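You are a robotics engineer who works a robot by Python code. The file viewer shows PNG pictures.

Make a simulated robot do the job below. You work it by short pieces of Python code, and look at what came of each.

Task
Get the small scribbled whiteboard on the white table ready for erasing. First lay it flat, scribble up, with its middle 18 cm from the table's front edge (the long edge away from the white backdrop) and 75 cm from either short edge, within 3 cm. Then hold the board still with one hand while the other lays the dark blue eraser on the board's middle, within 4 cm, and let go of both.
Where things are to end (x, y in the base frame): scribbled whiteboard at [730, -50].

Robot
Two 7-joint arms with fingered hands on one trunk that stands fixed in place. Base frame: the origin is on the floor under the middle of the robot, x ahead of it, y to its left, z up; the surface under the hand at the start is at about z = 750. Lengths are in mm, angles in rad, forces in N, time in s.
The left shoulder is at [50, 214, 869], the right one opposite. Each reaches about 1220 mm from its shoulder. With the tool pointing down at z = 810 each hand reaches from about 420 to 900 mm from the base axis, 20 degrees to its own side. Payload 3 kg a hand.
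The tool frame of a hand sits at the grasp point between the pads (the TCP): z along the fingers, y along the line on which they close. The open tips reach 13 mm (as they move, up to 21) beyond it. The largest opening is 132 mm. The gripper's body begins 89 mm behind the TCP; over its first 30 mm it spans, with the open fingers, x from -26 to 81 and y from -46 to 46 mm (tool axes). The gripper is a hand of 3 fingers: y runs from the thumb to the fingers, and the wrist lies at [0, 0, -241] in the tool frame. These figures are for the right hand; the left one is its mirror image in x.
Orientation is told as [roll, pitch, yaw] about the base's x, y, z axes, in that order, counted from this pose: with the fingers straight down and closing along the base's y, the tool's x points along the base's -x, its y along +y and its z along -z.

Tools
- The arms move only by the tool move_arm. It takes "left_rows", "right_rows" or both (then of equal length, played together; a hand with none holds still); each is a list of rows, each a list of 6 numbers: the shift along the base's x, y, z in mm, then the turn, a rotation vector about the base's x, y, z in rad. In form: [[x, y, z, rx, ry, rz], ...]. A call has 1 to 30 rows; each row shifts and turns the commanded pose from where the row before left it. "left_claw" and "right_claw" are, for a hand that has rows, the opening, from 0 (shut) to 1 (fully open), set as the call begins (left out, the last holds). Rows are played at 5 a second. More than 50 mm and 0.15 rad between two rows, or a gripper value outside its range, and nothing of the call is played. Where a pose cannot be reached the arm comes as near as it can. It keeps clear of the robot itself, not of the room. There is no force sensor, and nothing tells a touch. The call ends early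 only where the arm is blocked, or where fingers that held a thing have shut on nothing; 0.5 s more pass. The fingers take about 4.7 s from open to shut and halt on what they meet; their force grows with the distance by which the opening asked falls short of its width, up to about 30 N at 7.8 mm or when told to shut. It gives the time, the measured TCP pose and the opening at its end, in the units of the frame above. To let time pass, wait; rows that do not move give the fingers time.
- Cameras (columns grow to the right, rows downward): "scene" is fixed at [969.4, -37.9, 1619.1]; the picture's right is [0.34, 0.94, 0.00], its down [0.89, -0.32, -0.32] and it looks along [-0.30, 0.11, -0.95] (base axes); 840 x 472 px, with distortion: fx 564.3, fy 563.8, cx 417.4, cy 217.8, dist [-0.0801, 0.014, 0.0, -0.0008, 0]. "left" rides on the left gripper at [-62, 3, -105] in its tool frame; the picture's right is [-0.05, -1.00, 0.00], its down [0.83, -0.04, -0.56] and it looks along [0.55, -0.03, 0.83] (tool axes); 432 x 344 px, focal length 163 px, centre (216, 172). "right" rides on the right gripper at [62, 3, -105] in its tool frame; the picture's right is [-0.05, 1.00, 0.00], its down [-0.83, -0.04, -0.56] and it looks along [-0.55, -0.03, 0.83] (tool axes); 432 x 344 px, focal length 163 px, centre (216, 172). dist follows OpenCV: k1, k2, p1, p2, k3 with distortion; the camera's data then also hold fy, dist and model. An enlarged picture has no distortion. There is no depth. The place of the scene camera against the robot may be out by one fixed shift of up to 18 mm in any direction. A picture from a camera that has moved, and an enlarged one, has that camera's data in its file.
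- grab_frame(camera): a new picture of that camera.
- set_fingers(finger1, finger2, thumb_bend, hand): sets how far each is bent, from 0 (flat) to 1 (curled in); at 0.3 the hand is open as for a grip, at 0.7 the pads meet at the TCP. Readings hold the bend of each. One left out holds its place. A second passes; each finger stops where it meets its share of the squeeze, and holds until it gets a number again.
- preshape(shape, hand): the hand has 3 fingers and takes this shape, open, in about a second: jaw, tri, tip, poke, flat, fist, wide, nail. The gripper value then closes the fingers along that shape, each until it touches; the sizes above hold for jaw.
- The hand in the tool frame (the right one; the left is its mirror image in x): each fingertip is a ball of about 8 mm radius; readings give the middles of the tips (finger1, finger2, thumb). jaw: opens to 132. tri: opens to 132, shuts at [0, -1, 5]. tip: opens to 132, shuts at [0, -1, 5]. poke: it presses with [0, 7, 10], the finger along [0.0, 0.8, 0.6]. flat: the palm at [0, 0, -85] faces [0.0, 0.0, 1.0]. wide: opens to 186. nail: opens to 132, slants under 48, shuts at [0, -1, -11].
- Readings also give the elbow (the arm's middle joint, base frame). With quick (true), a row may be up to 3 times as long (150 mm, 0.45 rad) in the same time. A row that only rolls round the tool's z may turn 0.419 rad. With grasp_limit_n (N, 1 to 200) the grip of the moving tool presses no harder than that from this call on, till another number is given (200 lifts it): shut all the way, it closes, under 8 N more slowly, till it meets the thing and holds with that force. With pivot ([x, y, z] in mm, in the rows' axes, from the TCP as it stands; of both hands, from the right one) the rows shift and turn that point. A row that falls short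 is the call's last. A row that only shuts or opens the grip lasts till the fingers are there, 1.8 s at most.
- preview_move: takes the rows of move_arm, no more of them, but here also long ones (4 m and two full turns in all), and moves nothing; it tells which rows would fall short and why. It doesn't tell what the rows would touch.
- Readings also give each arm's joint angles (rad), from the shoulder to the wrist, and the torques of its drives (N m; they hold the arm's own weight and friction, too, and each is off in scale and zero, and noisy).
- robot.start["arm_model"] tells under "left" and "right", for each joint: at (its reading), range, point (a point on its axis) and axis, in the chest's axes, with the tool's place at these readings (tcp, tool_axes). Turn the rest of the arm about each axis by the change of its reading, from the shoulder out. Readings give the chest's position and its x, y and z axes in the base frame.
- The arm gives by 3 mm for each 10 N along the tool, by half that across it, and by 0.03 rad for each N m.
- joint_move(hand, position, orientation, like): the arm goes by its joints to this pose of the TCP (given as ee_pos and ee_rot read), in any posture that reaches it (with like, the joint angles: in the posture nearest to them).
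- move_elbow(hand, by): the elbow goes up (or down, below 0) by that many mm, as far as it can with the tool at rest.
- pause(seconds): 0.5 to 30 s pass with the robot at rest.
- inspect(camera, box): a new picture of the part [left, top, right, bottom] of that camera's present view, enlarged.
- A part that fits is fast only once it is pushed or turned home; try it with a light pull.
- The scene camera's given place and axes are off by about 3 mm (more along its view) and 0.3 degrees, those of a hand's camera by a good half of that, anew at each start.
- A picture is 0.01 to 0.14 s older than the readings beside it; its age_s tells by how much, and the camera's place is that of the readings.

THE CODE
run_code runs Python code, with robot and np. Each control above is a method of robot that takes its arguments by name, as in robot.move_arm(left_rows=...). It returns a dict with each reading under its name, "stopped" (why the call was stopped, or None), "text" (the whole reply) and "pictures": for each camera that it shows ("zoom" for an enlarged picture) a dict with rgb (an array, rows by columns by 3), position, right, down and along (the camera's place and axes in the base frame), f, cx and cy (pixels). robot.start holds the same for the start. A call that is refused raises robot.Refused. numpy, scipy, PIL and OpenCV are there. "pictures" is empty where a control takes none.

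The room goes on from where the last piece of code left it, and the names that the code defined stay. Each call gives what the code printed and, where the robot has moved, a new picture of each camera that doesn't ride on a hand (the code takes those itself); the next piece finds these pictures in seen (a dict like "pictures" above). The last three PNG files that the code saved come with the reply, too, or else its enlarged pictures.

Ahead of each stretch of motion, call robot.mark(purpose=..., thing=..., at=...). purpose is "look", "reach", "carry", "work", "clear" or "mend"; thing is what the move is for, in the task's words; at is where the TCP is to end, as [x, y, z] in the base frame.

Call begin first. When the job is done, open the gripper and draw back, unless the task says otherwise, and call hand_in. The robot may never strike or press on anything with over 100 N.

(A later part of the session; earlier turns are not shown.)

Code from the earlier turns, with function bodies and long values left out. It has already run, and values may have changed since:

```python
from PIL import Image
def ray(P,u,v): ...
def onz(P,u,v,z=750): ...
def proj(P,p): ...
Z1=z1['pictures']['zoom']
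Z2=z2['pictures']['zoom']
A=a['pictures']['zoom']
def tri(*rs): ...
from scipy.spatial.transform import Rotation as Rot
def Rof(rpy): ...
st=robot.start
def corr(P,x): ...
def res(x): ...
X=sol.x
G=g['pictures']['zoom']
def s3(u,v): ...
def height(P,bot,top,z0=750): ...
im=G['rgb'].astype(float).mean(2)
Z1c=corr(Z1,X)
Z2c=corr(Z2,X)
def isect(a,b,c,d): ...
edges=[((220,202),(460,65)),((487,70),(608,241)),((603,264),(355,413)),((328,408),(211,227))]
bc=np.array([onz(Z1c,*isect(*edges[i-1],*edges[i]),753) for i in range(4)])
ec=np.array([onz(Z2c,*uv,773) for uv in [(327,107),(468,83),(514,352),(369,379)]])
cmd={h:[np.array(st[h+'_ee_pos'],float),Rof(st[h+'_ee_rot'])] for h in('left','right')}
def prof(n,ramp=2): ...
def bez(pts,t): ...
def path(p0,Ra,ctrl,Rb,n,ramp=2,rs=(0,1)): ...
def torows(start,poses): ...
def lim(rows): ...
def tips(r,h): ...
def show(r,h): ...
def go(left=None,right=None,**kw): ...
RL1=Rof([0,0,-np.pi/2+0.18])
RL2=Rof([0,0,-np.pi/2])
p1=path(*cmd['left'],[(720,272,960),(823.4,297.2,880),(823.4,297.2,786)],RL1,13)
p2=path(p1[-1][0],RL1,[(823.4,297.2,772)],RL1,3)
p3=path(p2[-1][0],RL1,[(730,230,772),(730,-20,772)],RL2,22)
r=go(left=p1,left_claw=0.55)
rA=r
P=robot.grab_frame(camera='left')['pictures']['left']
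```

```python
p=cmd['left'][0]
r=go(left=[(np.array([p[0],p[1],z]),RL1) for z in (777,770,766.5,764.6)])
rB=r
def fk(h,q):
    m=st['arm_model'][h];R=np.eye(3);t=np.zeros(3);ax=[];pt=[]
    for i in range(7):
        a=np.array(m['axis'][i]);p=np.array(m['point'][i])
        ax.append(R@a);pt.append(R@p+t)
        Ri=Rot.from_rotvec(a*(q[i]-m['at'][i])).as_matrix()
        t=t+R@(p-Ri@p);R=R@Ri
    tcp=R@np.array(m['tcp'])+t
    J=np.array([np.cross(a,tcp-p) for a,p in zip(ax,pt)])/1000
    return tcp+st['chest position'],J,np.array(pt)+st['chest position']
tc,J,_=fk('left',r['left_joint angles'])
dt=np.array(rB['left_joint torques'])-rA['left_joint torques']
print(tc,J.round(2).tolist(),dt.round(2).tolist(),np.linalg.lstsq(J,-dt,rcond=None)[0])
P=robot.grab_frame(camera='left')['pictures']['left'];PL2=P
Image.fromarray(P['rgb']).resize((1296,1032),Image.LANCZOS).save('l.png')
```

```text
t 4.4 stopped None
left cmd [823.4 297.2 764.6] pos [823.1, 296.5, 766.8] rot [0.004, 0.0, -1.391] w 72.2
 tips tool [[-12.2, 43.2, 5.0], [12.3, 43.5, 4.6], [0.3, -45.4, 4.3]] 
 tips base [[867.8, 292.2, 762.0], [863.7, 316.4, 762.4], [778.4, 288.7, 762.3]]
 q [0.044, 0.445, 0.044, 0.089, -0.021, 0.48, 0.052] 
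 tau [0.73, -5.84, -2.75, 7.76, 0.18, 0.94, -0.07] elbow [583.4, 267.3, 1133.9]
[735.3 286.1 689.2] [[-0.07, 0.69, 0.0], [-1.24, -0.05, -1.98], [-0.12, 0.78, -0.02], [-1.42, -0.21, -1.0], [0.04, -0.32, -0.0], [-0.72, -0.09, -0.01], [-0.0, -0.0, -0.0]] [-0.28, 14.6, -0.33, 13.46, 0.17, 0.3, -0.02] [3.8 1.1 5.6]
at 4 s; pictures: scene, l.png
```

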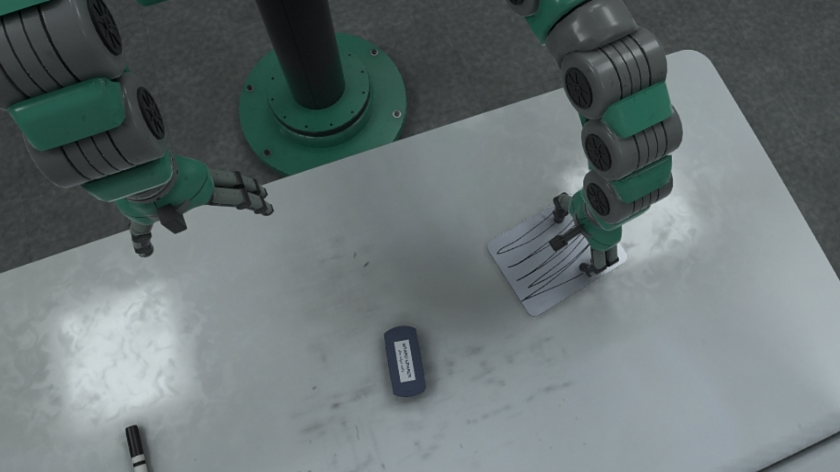

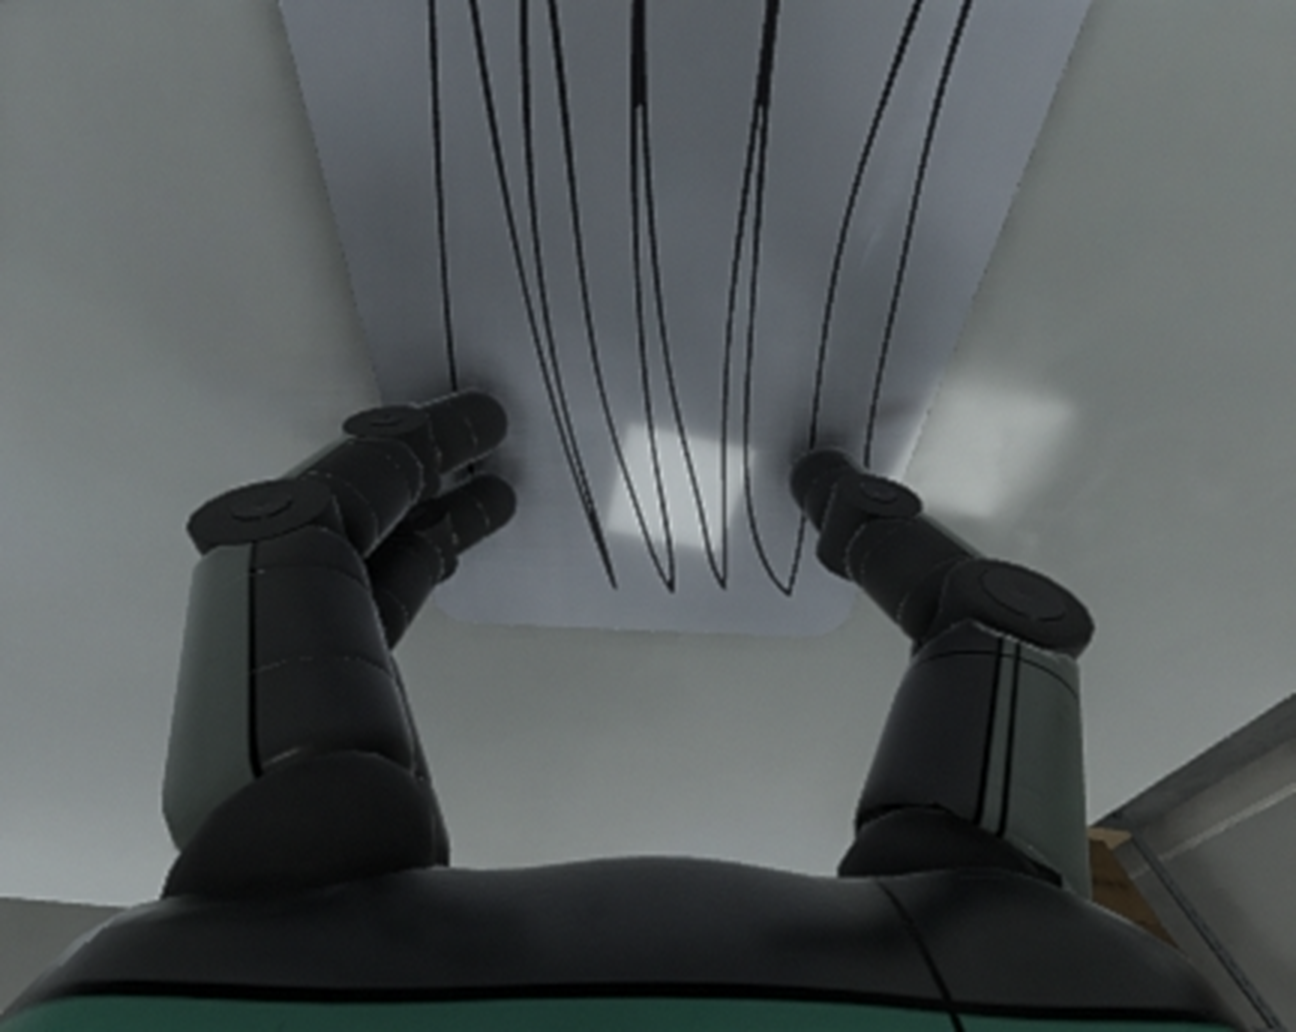

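```python
zc=764.6
p3=path(cmd['left'][0],RL1,[(735,230,zc),(730,-20,zc)],RL2,24)
robot.mark(purpose='carry',thing='scribbled whiteboard',at=[730,-20,766])
r=go(left=p3[:7])
P=robot.grab_frame(camera='left')['pictures']['left'];PL3=P
Image.fromarray(P['rgb']).resize((1296,1032),Image.LANCZOS).save('l.png')
```

```text
t 6.3 stopped None
left cmd [769.6 222.9 764.6] pos [769.4, 222.1, 766.4] rot [0.013, 0.0, -1.439] w 72.3
 tips tool [[-11.6, 45.3, 5.0], [11.6, 45.4, 4.6], [0.3, -45.4, 4.3]] 
 tips base [[815.9, 216.6, 762.0], [812.9, 239.6, 762.4], [724.4, 216.4, 761.5]]
 q [-0.003, 0.37, 0.012, 0.216, -0.014, 0.384, 0.119] 
 tau [-0.05, -9.64, -2.37, 4.2, 0.31, 0.32, -0.11] elbow [557.6, 219.8, 1186.4]
at 6 s; pictures: scene, l.png
```

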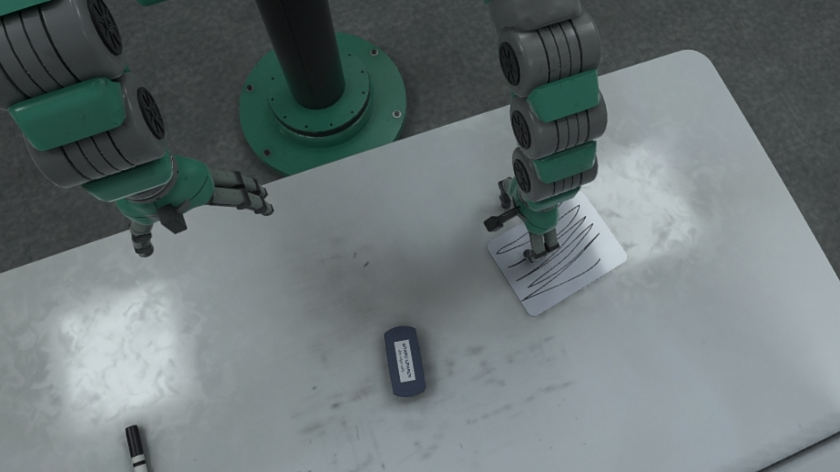

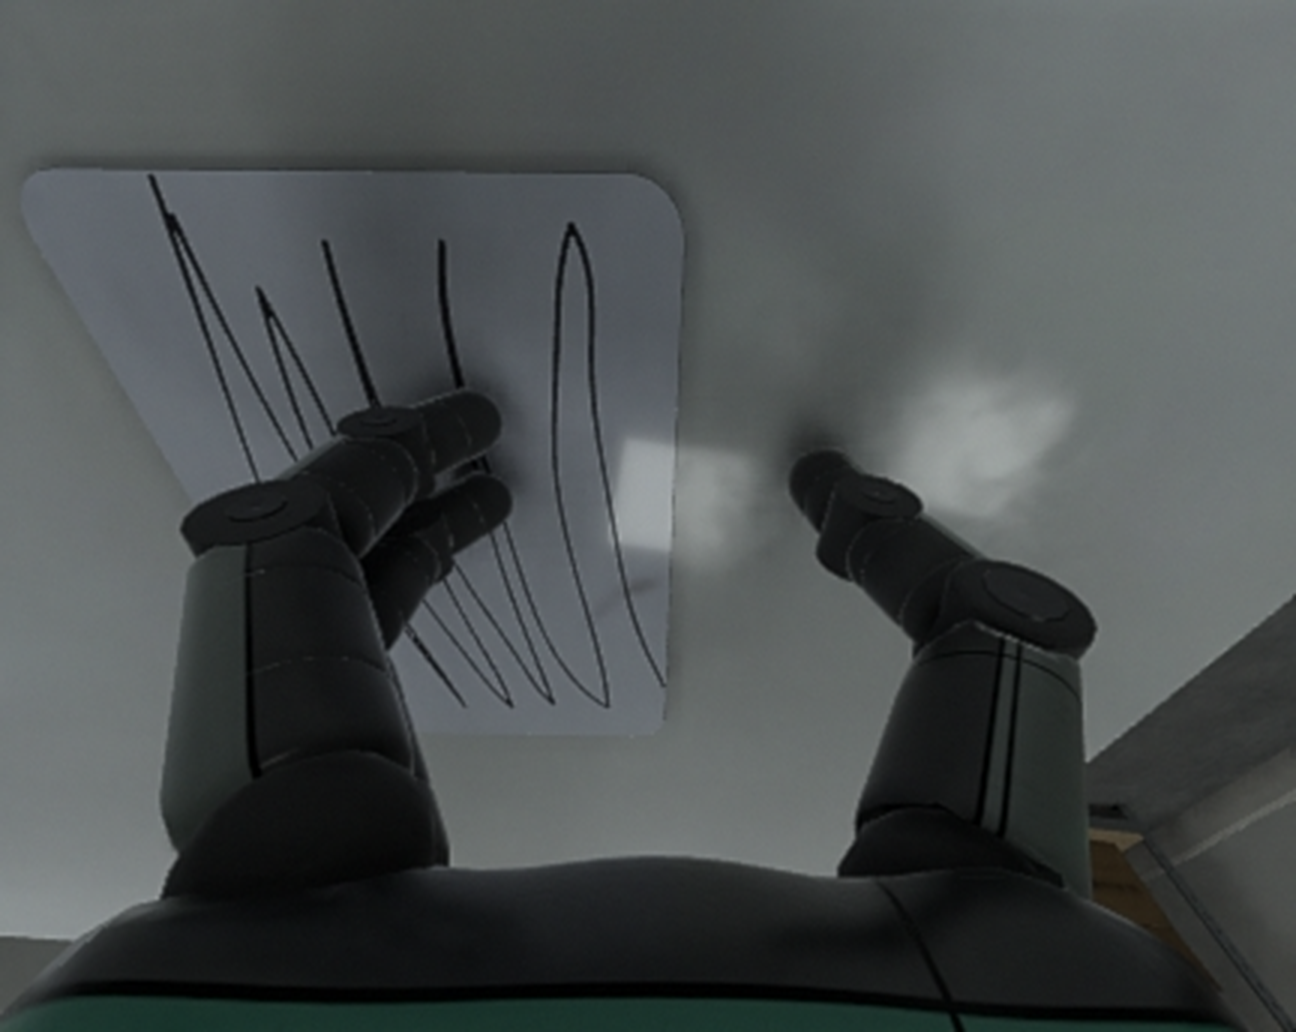

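```python
rC=r
print([proj(P0right,t) for t in tips(r,'left')])
k=robot.inspect(camera='right', box=[372,95,432,165]); K=k['pictures']['zoom']
Image.fromarray(K['rgb']).resize((1296,1032),Image.LANCZOS).point(lambda v:min(255,v*1.8)).save('k.png')
k2=robot.inspect(camera='left', box=[105,120,185,195]); K2=k2['pictures']['zoom']
Image.fromarray(K2['rgb']).resize((1296,1032),Image.LANCZOS).point(lambda v:min(255,v*2.5)).save('k2.png')
k3=robot.inspect(camera='scene', box=[490,215,580,275]); K3=k3['pictures']['zoom']
Image.fromarray(K3['rgb']).resize((1680,950),Image.LANCZOS).point(lambda v:min(255,v*1.5)).save('k3.png')
```

```text
[array([386.2, 157.6]), array([396.4, 156.8]), array([412.1, 119.5])]
at 6 s; pictures: k.png, k2.png, k3.png
```

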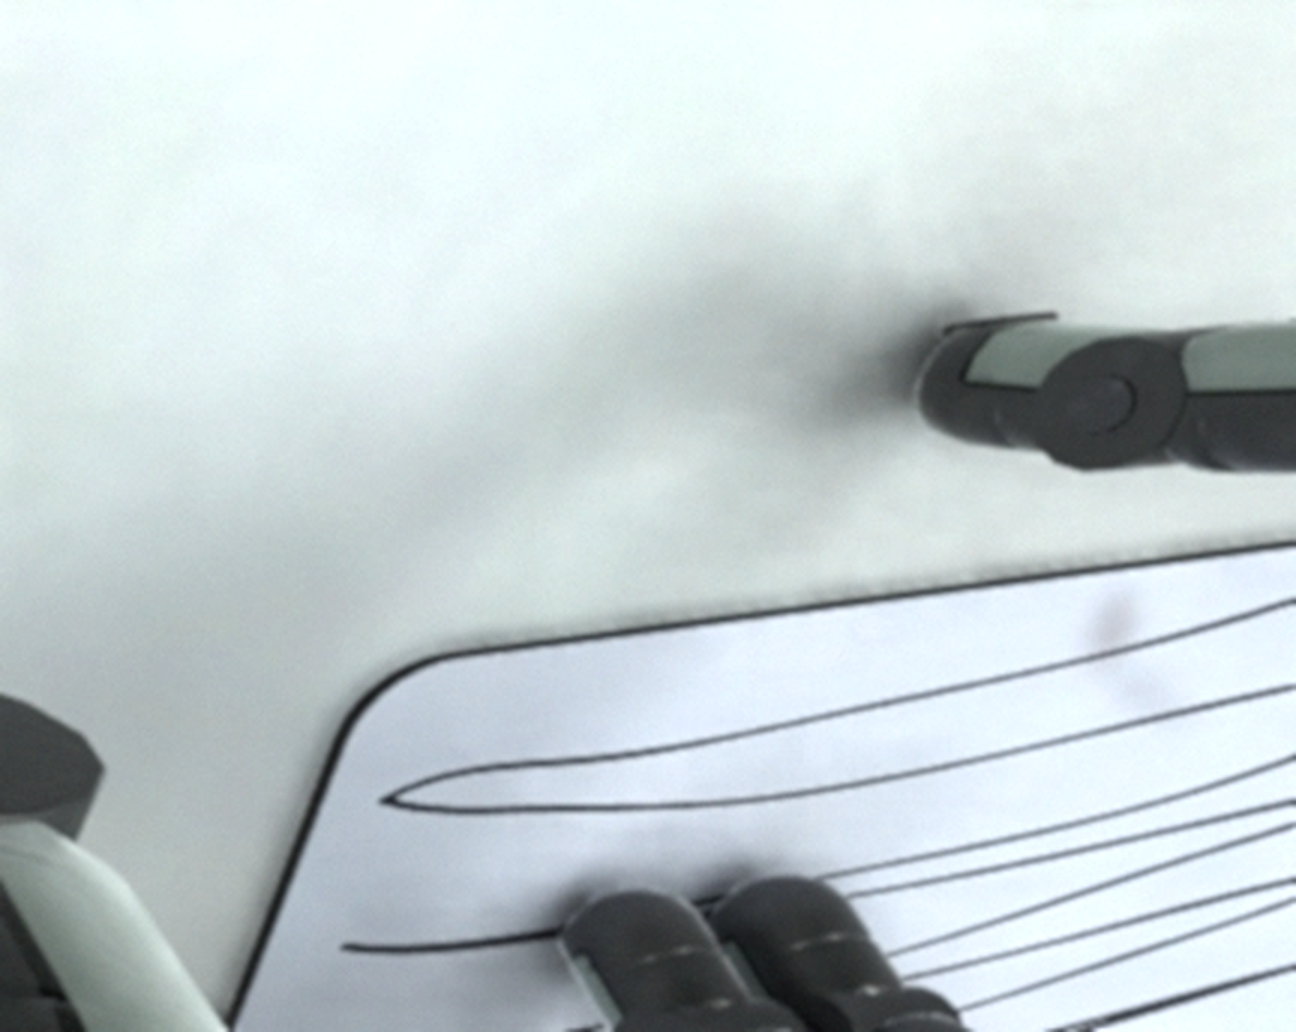

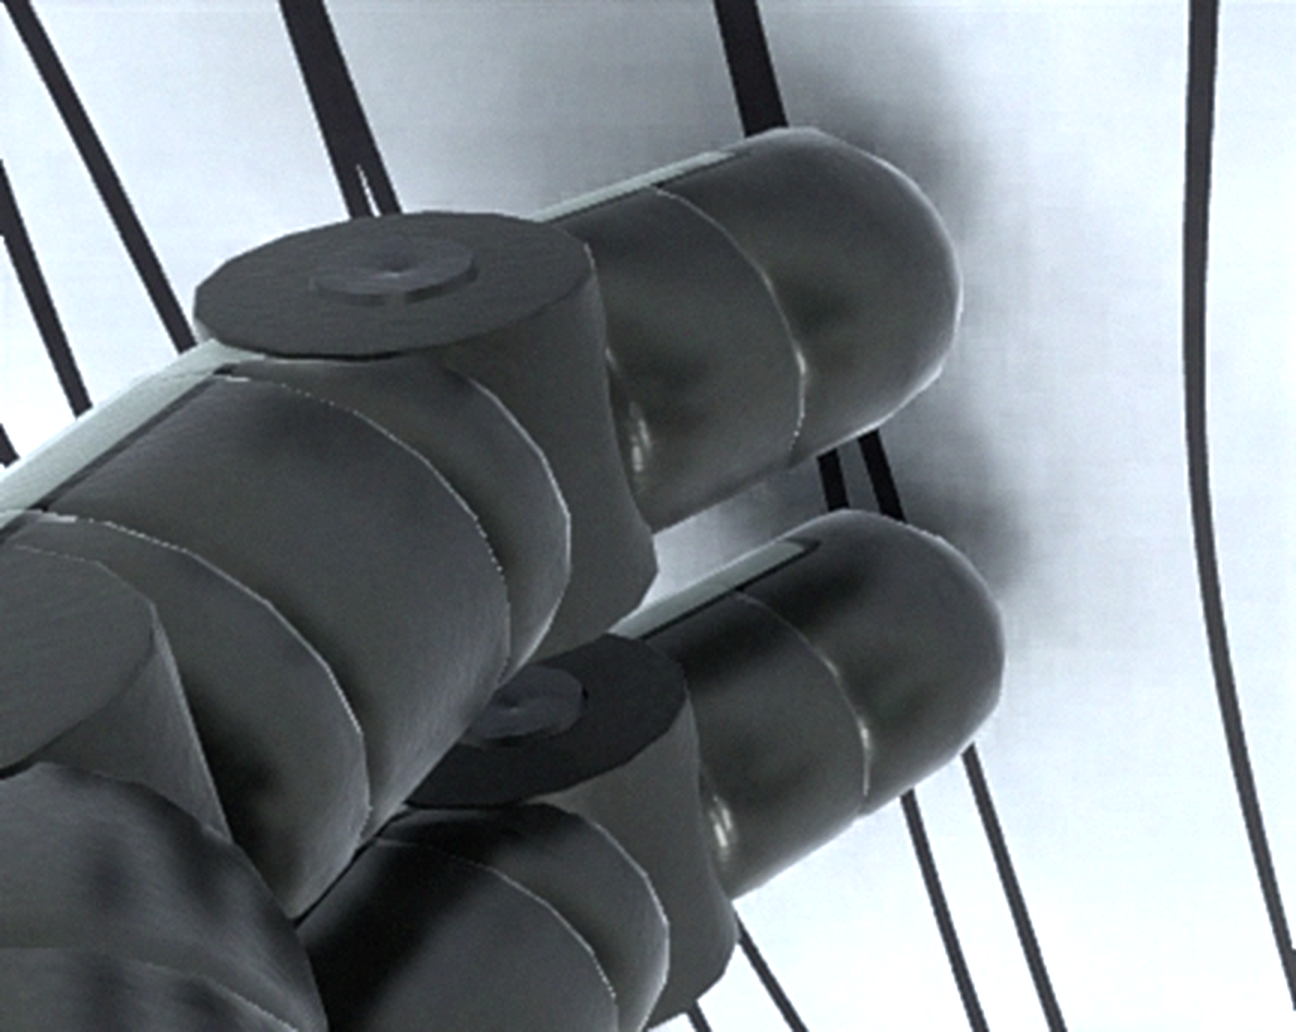

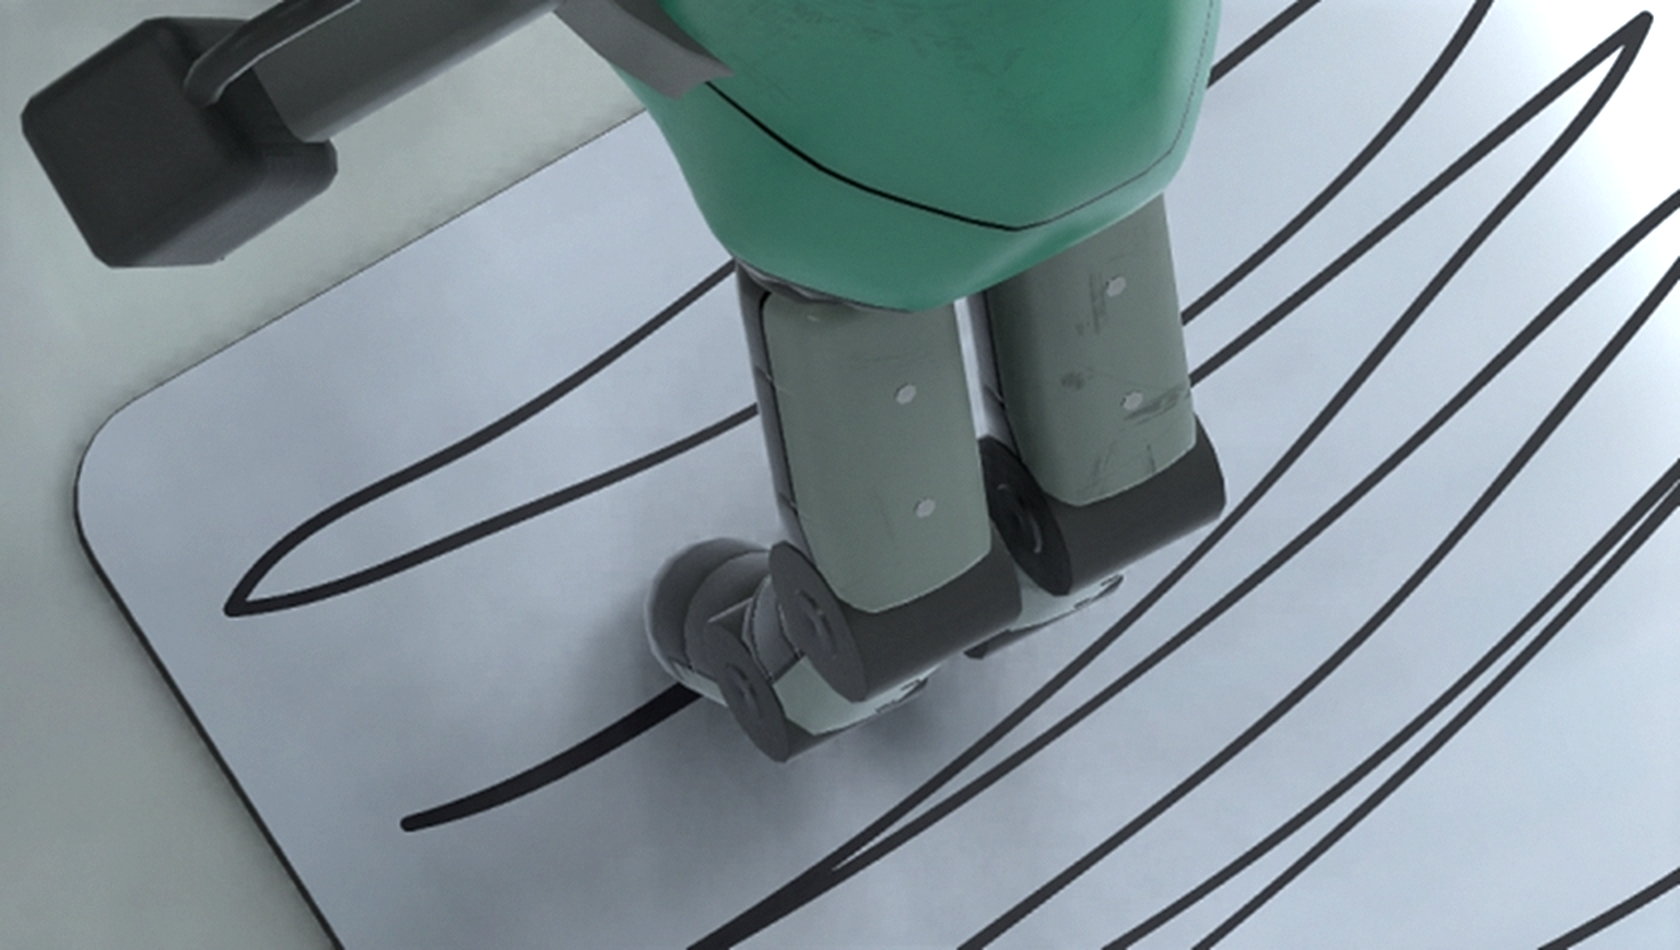

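```python
bC=bc.mean(0)[:2];th=0.182
ua=np.array([np.cos(th),np.sin(th)]);ub=np.array([-np.sin(th),np.cos(th)])
pt=bC+ub*(96.3+6.3);pf=bC+ua*(70.1+6.3)
v=pf-pt;Dd=np.linalg.norm(v);yy=np.sqrt(Dd**2-144)
yaw=np.arctan2(v[1],v[0])-np.pi/2+np.arctan2(12,yy)
RL3=Rof([0,0,yaw]);tcp0=pt+RL3[:2,1]*(yy/2+.5);off=tcp0-bC;claw=(yy-16.5)/132
print(yaw,tcp0,off,claw)
s0=tcp0+8*(ua+ub)
p=cmd['left'][0]
ps=[(p+[0,0,10],cmd['left'][1])]
ps+=path(*ps[-1],[(p[0]+15,p[1]+15,795),(*s0,800),(*s0,772)],RL3,8,ramp=1)
ps+=[(np.r_[s0,765.5],RL3),(np.r_[s0,762.6],RL3)]
push=path(np.r_[s0,762.6],RL3,[(*(np.array([738,170])+off),762.6),(*(np.array([730,-50])+off),762.6)],RL3,24)
print(lim(torows(cmd['left'],ps)))
tx=robot.preview_move(left_rows=torows(cmd['left'],ps+push[1::2]))['text'];print(tx)
if tx.startswith('every row'):
    robot.mark(purpose='mend',thing='scribbled whiteboard',at=[float(s0[0]),float(s0[1]),763])
    r=go(left=ps,left_claw=float(claw))
    P=robot.grab_frame(camera='left')['pictures']['left'];PL4=P
    Image.fromarray(P['rgb']).resize((1296,1032),Image.LANCZOS).save('l.png')
```

```text
-2.2255849733707 [861.1 329.5] [32.3 61.8] 0.8398232161302083
(np.float64(23.1), np.float64(0.112))
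left hand would fall short: row 8, 9 (row 8: the arm can't take that pose from this posture; short by 19.0 mm and 0.105 rad; another posture of the arm reaches the last pose)
left fingertips at the last pose, as now bent (base frame): [[791.0, -25.0, 756.0], [806.0, -6.0, 756.0], [727.0, 40.0, 757.0]]
at 6 s; pictures: scene
```

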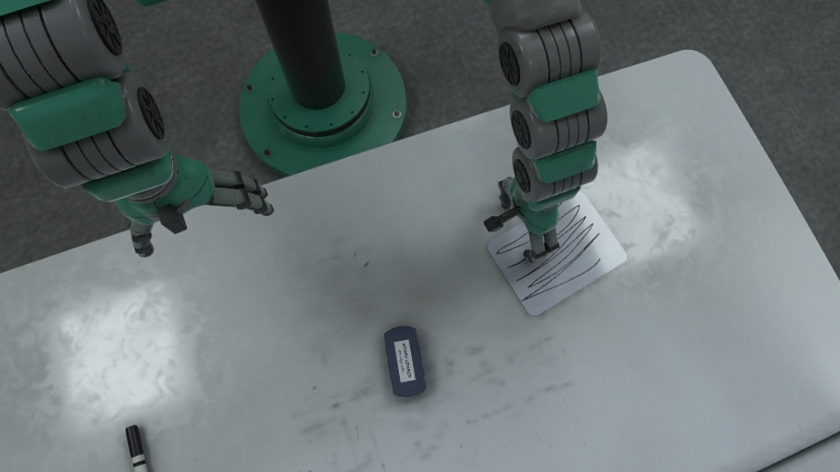

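```python
def plan(lean,gap=6,zt=762.6):
    ax=np.r_[v/Dd,0]
    R=Rot.from_rotvec(ax*lean).as_matrix()@RL3
    thumb_t=np.array([0,-(yy/2+.5),5.0])
    o=np.r_[pt-bC,zt-5]-R@thumb_t      # TCP relative to the board's middle
    s=o+np.r_[bC+gap*(ua+ub),0]
    p=cmd['left'][0]
    ps=[(p+[0,0,10],cmd['left'][1])]
    ps+=path(*ps[-1],[(p[0]+15,p[1]+15,790),(s[0]-5,s[1]-5,785),(s[0],s[1],773)],R,8,ramp=1)
    ps+=[(s+[0,0,3],R),(s,R)]
    push=path(s,R,[o+[738,170,0],o+[730,-50,0]],R,24)
    return ps,push,R,o
for lean in (0,0.05,0.1,0.15):
    ps,push,R,o=plan(lean)
    print(lean,R[:,2].round(2).tolist(),o,robot.preview_move(left_rows=torows(cmd['left'],ps+push[1::2]))['text'])
```

```text
0 [0.0, 0.0, -1.0] [ 32.3  61.8 762.6] left hand would fall short: row 8, 9 (row 8: the arm can't take that pose from this posture; short by 11.0 mm and 0.052 rad; another posture of the arm reaches the last pose)
left fingertips at the last pose, as now bent (base frame): [[791.0, -25.0, 757.0], [805.0, -6.0, 757.0], [727.0, 40.0, 758.0]]
0.05 [0.03, 0.04, -1.0] [ 32.2  61.6 762.9] left hand would fall short: row 9 (row 9: the arm can't take that pose from this posture; short by 6.0 mm and 0.035 rad; another posture of the arm reaches the last pose)
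left fingertips at the last pose, as now bent (base frame): [[791.0, -25.0, 757.0], [805.0, -6.0, 758.0], [727.0, 39.0, 758.0]]
0.1 [0.07, 0.07, -1.0] [ 32.   61.4 763.2] every row is in reach
left fingertips at the last pose, as now bent (base frame): [[791.0, -25.0, 756.0], [805.0, -6.0, 759.0], [727.0, 40.0, 758.0]]
0.15 [0.1, 0.11, -0.99] [ 31.8  61.2 763.4] every row is in reach
left fingertips at the last pose, as now bent (base frame): [[791.0, -25.0, 756.0], [805.0, -6.0, 760.0], [727.0, 40.0, 758.0]]
at 6 s; pictures: scene
```

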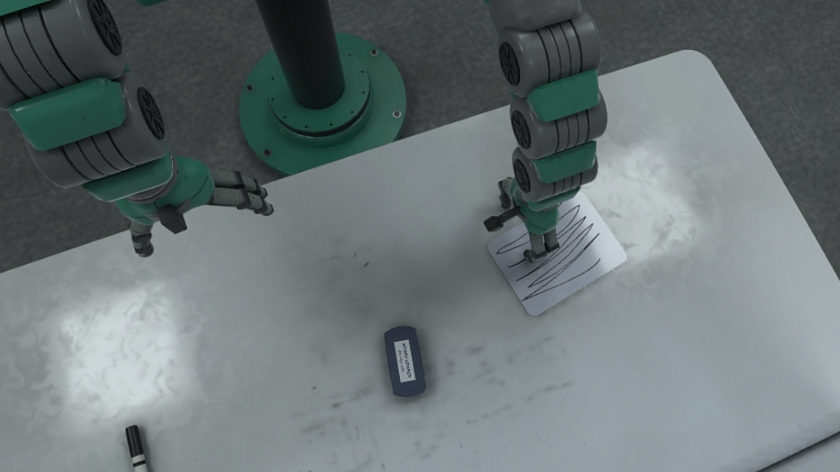

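```python
ps,push,RL4,oL=plan(0.12)
robot.mark(purpose='mend',thing='scribbled whiteboard',at=[float(x) for x in ps[-1][0].round()])
r=go(left=ps,left_claw=float(claw))
def lcam(c='left',gain=1.5):
    P=robot.grab_frame(camera=c)['pictures'][c]
    Image.fromarray(P['rgb']).resize((1296,1032),Image.LANCZOS).point(lambda v:min(255,v*gain)).save(c+'.png');return P
PL4=lcam()
T=tips(r,'left');print([( round((t[:2]-bC)@ua,1),round((t[:2]-bC)@ub,1)) for t in T])
```

```text
t 8.9 stopped None
left cmd [865.5 336.1 763.3] pos [866.1, 335.2, 764.2] rot [0.014, 0.122, -2.224] w 110.8
 tips tool [[-11.6, 63.7, 4.9], [11.4, 63.1, 5.4], [-0.1, -65.0, 4.1]] 
 tips base [[910.0, 287.7, 758.8], [923.5, 306.2, 761.1], [814.8, 375.1, 759.2]]
 q [0.182, 0.492, -0.045, 0.017, -0.07, 0.501, -0.745] 
 tau [0.94, -10.94, -1.88, 4.02, 0.12, 0.44, -0.07] elbow [597.4, 282.7, 1095.9]
[(np.float64(83.5), np.float64(4.9)), (np.float64(100.1), np.float64(20.7)), (np.float64(5.7), np.float64(108.1))]
at 9 s; pictures: scene, left.png
```

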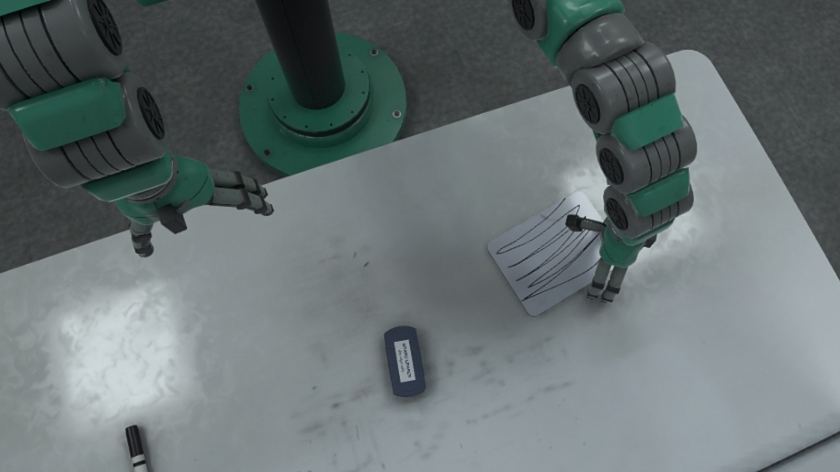

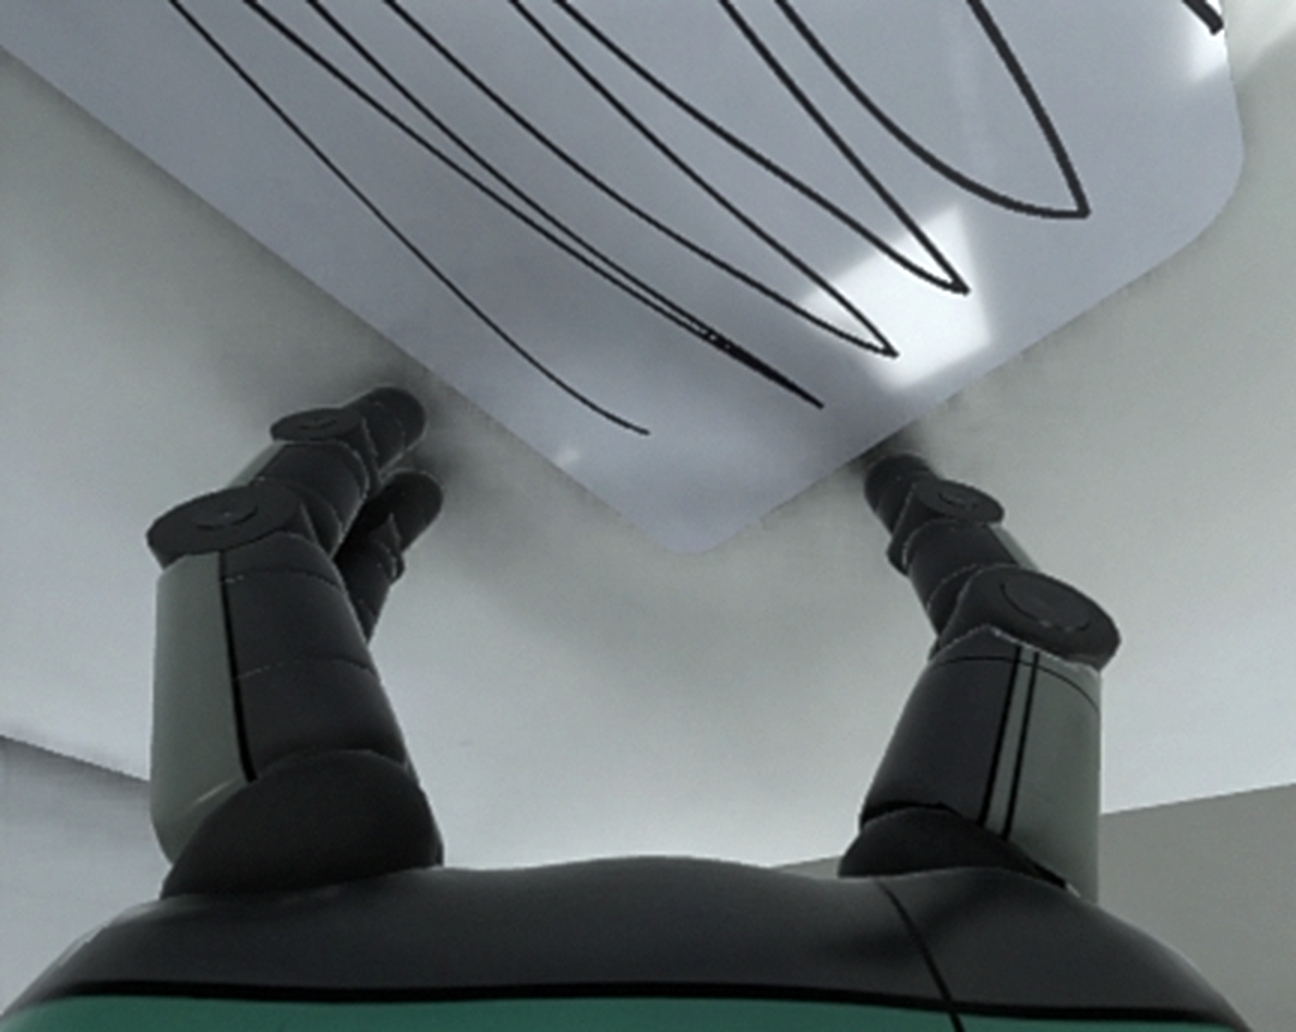

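```python
robot.mark(purpose='carry',thing='scribbled whiteboard',at=[float(x) for x in push[-1][0].round()])
r=go(left=push[:6])
PL5=lcam()
```

```text
t 10.5 stopped None
left cmd [820.4 271.4 763.3] pos [819.0, 271.9, 764.2] rot [0.014, 0.123, -2.224] w 110.4
 tips tool [[-11.9, 63.1, 4.4], [11.4, 63.1, 5.4], [0.1, -64.5, 4.2]] 
 tips base [[862.2, 224.5, 759.3], [876.4, 242.9, 761.1], [768.3, 311.6, 759.1]]
 q [0.14, 0.403, -0.073, 0.164, -0.04, 0.394, -0.641] 
 tau [0.23, -14.04, -2.32, 3.68, 0.41, 0.68, -0.06] elbow [571.9, 237.6, 1160.8]
at 11 s; pictures: scene, left.png
```

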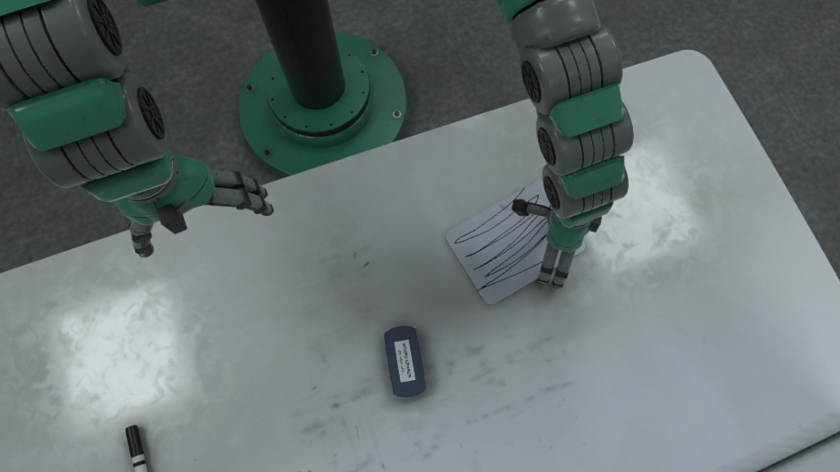

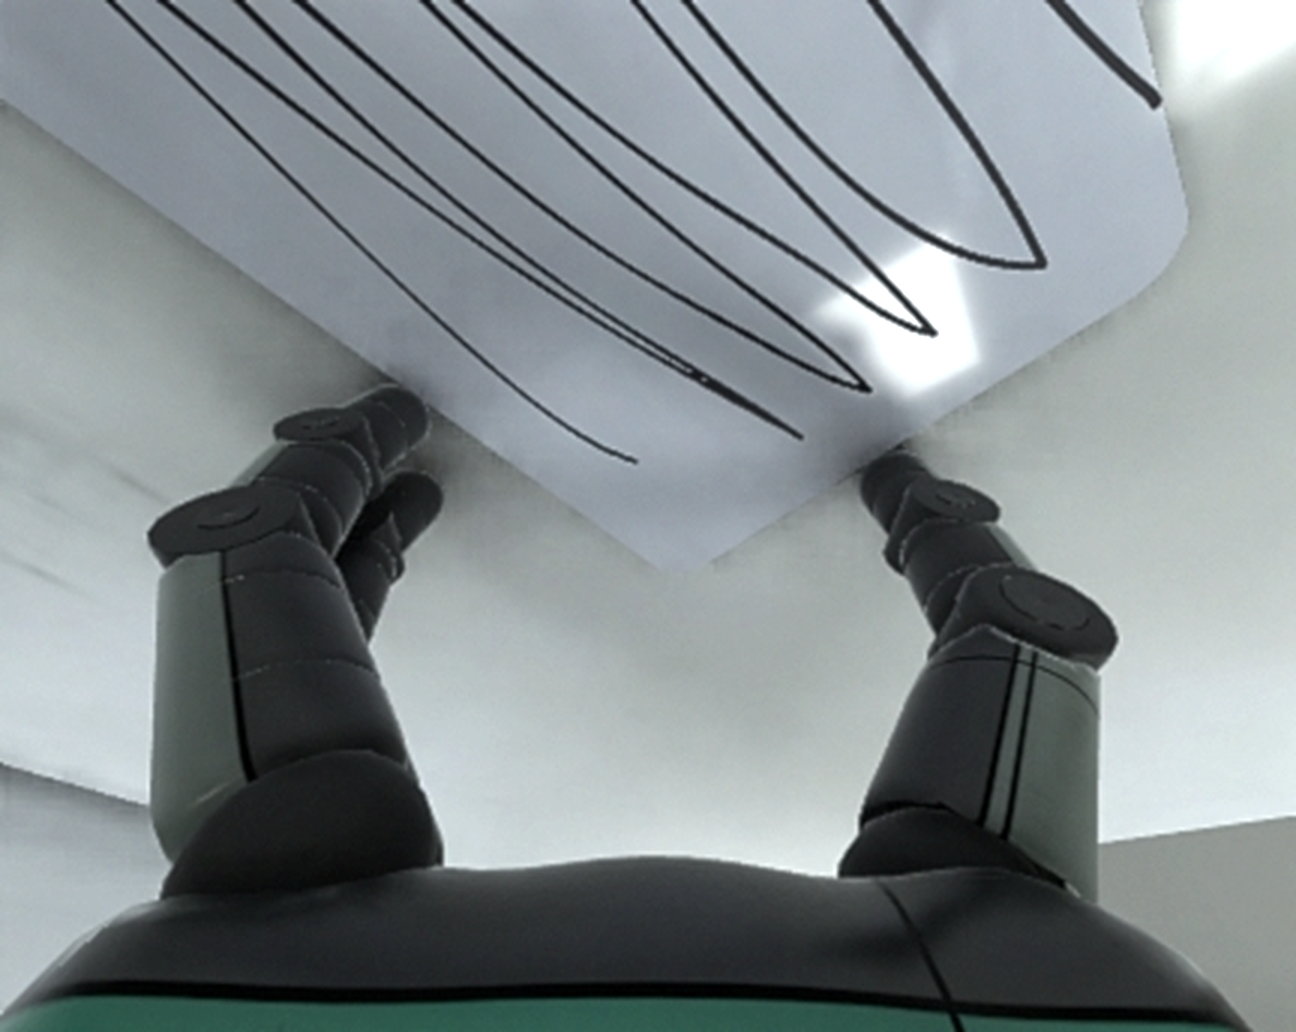

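```python
r=go(left=push[6:])
PL6=lcam()
z3=robot.inspect(camera='scene', box=[265,180,465,340]);Z3=z3['pictures']['zoom']
Image.fromarray(Z3['rgb']).save('z3.png')
```

```text
t 14.6 stopped None
left cmd [761.9  11.4 763.3] pos [762.1, 12.6, 763.2] rot [0.01, 0.121, -2.223] w 111.0
 tips tool [[-10.9, 63.6, 5.5], [11.4, 63.1, 5.4], [1.0, -65.4, 4.2]] 
 tips base [[806.5, -34.2, 757.1], [819.5, -16.3, 759.8], [711.1, 53.5, 758.5]]
 q [-0.065, 0.384, -0.194, 0.188, 0.045, 0.391, -0.246] 
 tau [-0.47, -5.09, -2.03, 6.75, 0.64, 0.81, -0.08] elbow [533.8, 61.6, 1170.6]
at 15 s; pictures: scene, left.png, z3.png
```

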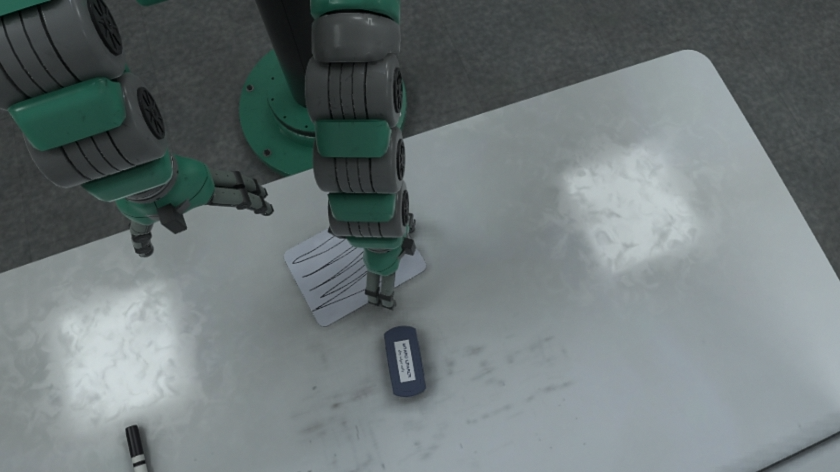

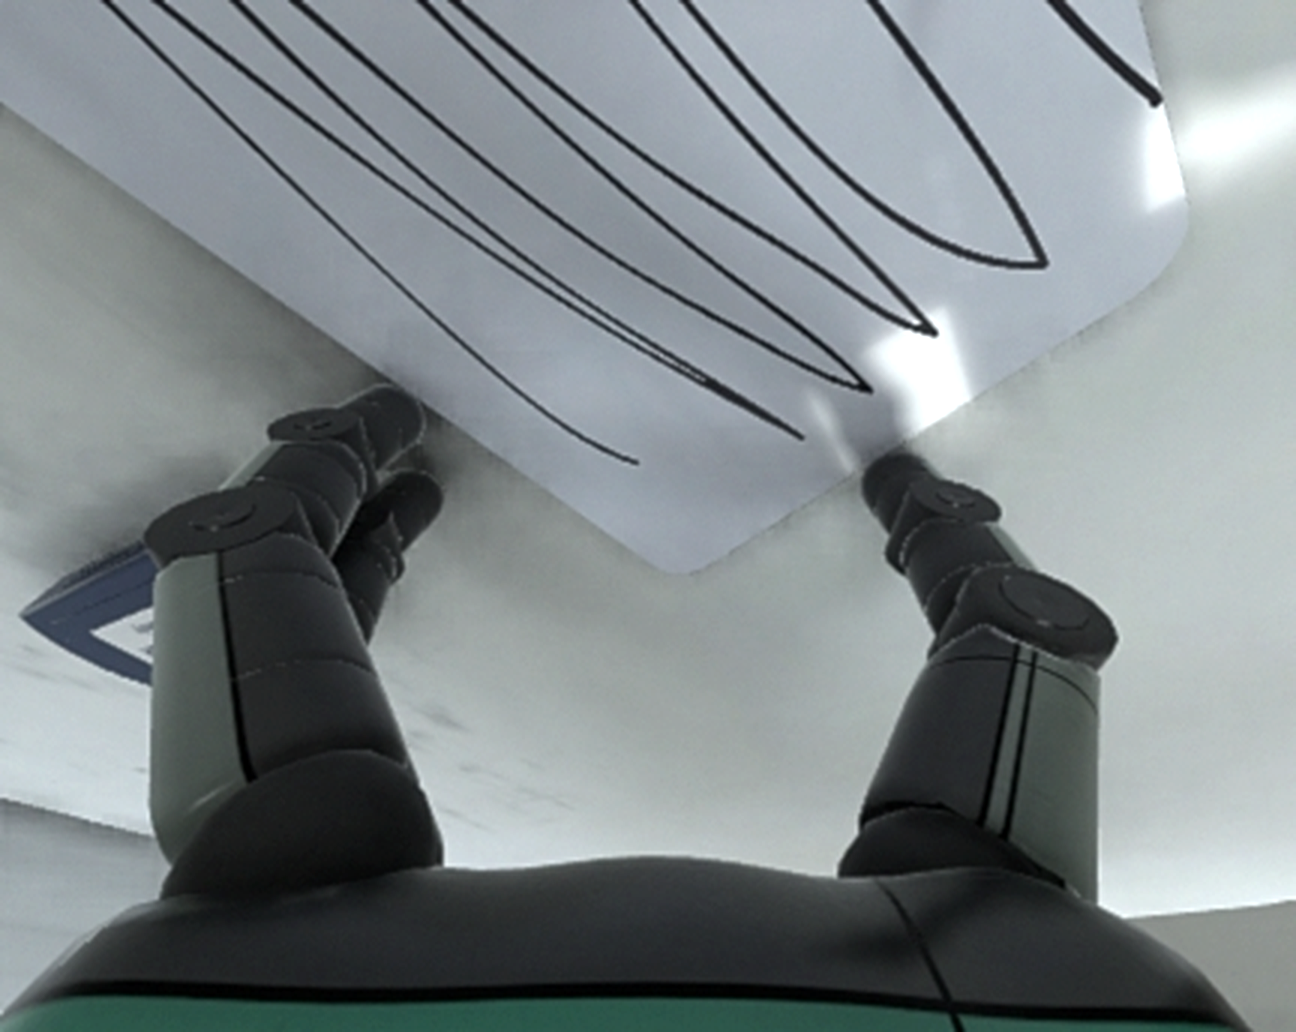

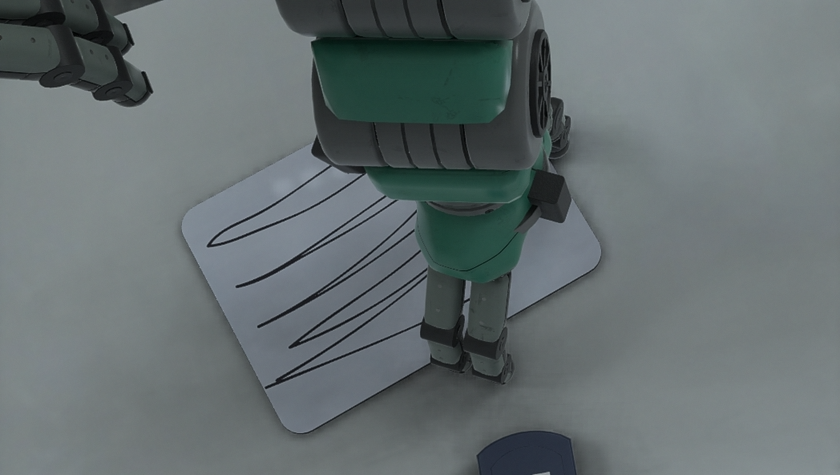

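```python
Z3c=corr(Z3,X)
e0=((194,206),(310,144));e3=((283,423),(183,236));e2=((593,269),(313,431));e1=((573,203),(599,242))
c0=onz(Z3c,*isect(*e3,*e0),753);c3=onz(Z3c,*isect(*e2,*e3),753);c2=onz(Z3c,*isect(*e1,*e2),753)
bC2=((c0+c2)/2)[:2];th2=(np.arctan2(*(c3-c0)[[1,0]])+np.arctan2(*(c2-c3)[[1,0]])-np.pi/2)/2
print(c0,c3,c2,bC2,th2)
ua2=np.array([np.cos(th2),np.sin(th2),0]);ub2=np.array([-np.sin(th2),np.cos(th2),0])
RH=Rot.from_rotvec(-0.7*ua2).as_matrix()@Rof([0,0,th2-np.pi/2-np.arctan2(12,101)])
mid_t=np.array([6,-0.5,4.7])
hold=np.r_[bC2,761.3]+79*ub2-RH@mid_t
print(hold,[hold+RH@np.array(t) for t in([-12,50,5],[12,50,5],[0,-51,4.4],[-81,0,-89],[0,0,-241])])
p=cmd['left'][0]
ph=[(p+[2,3,9],cmd['left'][1])]
ph+=path(*ph[-1],[p+[0,6,45],hold+[0,0,45],hold+[0,0,10]],RH,9,ramp=1)
ph+=[(hold+[0,0,3],RH),(hold+[0,0,-1],RH)]
print(lim(torows(cmd['left'],ph)),[round(min((q+Q@np.array(t))[2] for t in([-12,60,5],[12,60,5],[0,-60,4.4])),1) for q,Q in ph])
print(robot.preview_move(left_rows=torows(cmd['left'],ph))['text'])
```

```text
[ 679.9 -157.6  753. ] [ 820.  -130.2  753. ] [783.3  61.3 753. ] [731.6 -48.2] 0.19092783901123667
[716.7  27.8 768.8] [array([767.3,  20.4, 776.4]), array([766.6,  38.9, 761.1]), array([666.7,  20. , 761.5]), array([708.2,  21.9, 888.7]), array([687.3, 180.3, 953.1])]
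(np.float64(10.1), np.float64(0.134)) [np.float64(766.6), np.float64(770.9), np.float64(778.1), np.float64(784.5), np.float64(789.0), np.float64(790.7), np.float64(788.7), np.float64(782.8), np.float64(774.9), np.float64(770.8), np.float64(763.8), np.float64(759.8)]
every row is in reach
left fingertips at the last pose, as now bent (base frame): [[781.0, 22.0, 775.0], [780.0, 41.0, 760.0], [653.0, 19.0, 759.0]]
at 15 s; pictures: scene
```

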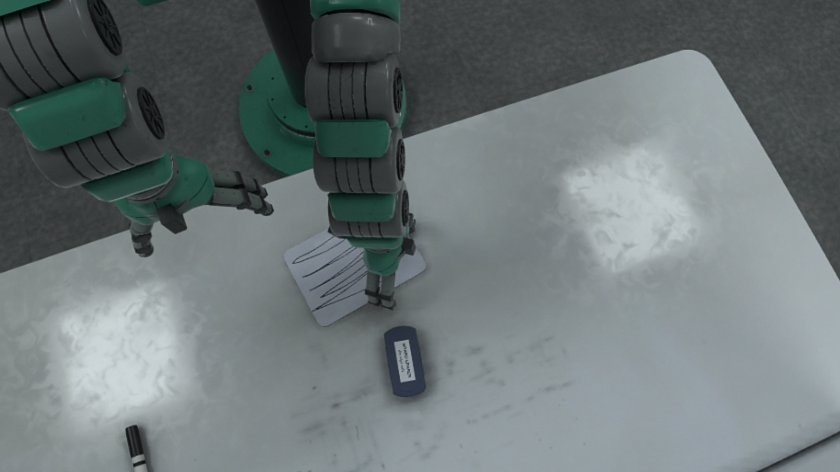

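```python
robot.mark(purpose='reach',thing='scribbled whiteboard',at=[float(x) for x in hold.round()])
r=go(left=ph,left_claw=0.64)
PL7=lcam()
```

```text
t 17.5 stopped None
left cmd [716.7  27.8 767.8] pos [717.0, 28.3, 770.0] rot [0.093, -0.696, -1.527] w 83.4
 tips tool [[-13.2, 50.7, 4.6], [12.4, 49.7, 4.8], [-0.4, -52.0, 4.1]] 
 tips base [[768.3, 20.5, 778.6], [766.5, 39.9, 761.9], [665.9, 20.0, 763.4]]
 q [-0.239, 0.328, 0.262, 0.335, 0.574, 0.284, -0.534] 
 tau [1.38, 0.34, -4.99, 7.32, -0.8, -2.87, -0.23] elbow [519.9, 246.2, 1173.1]
at 17 s; pictures: scene, left.png
```

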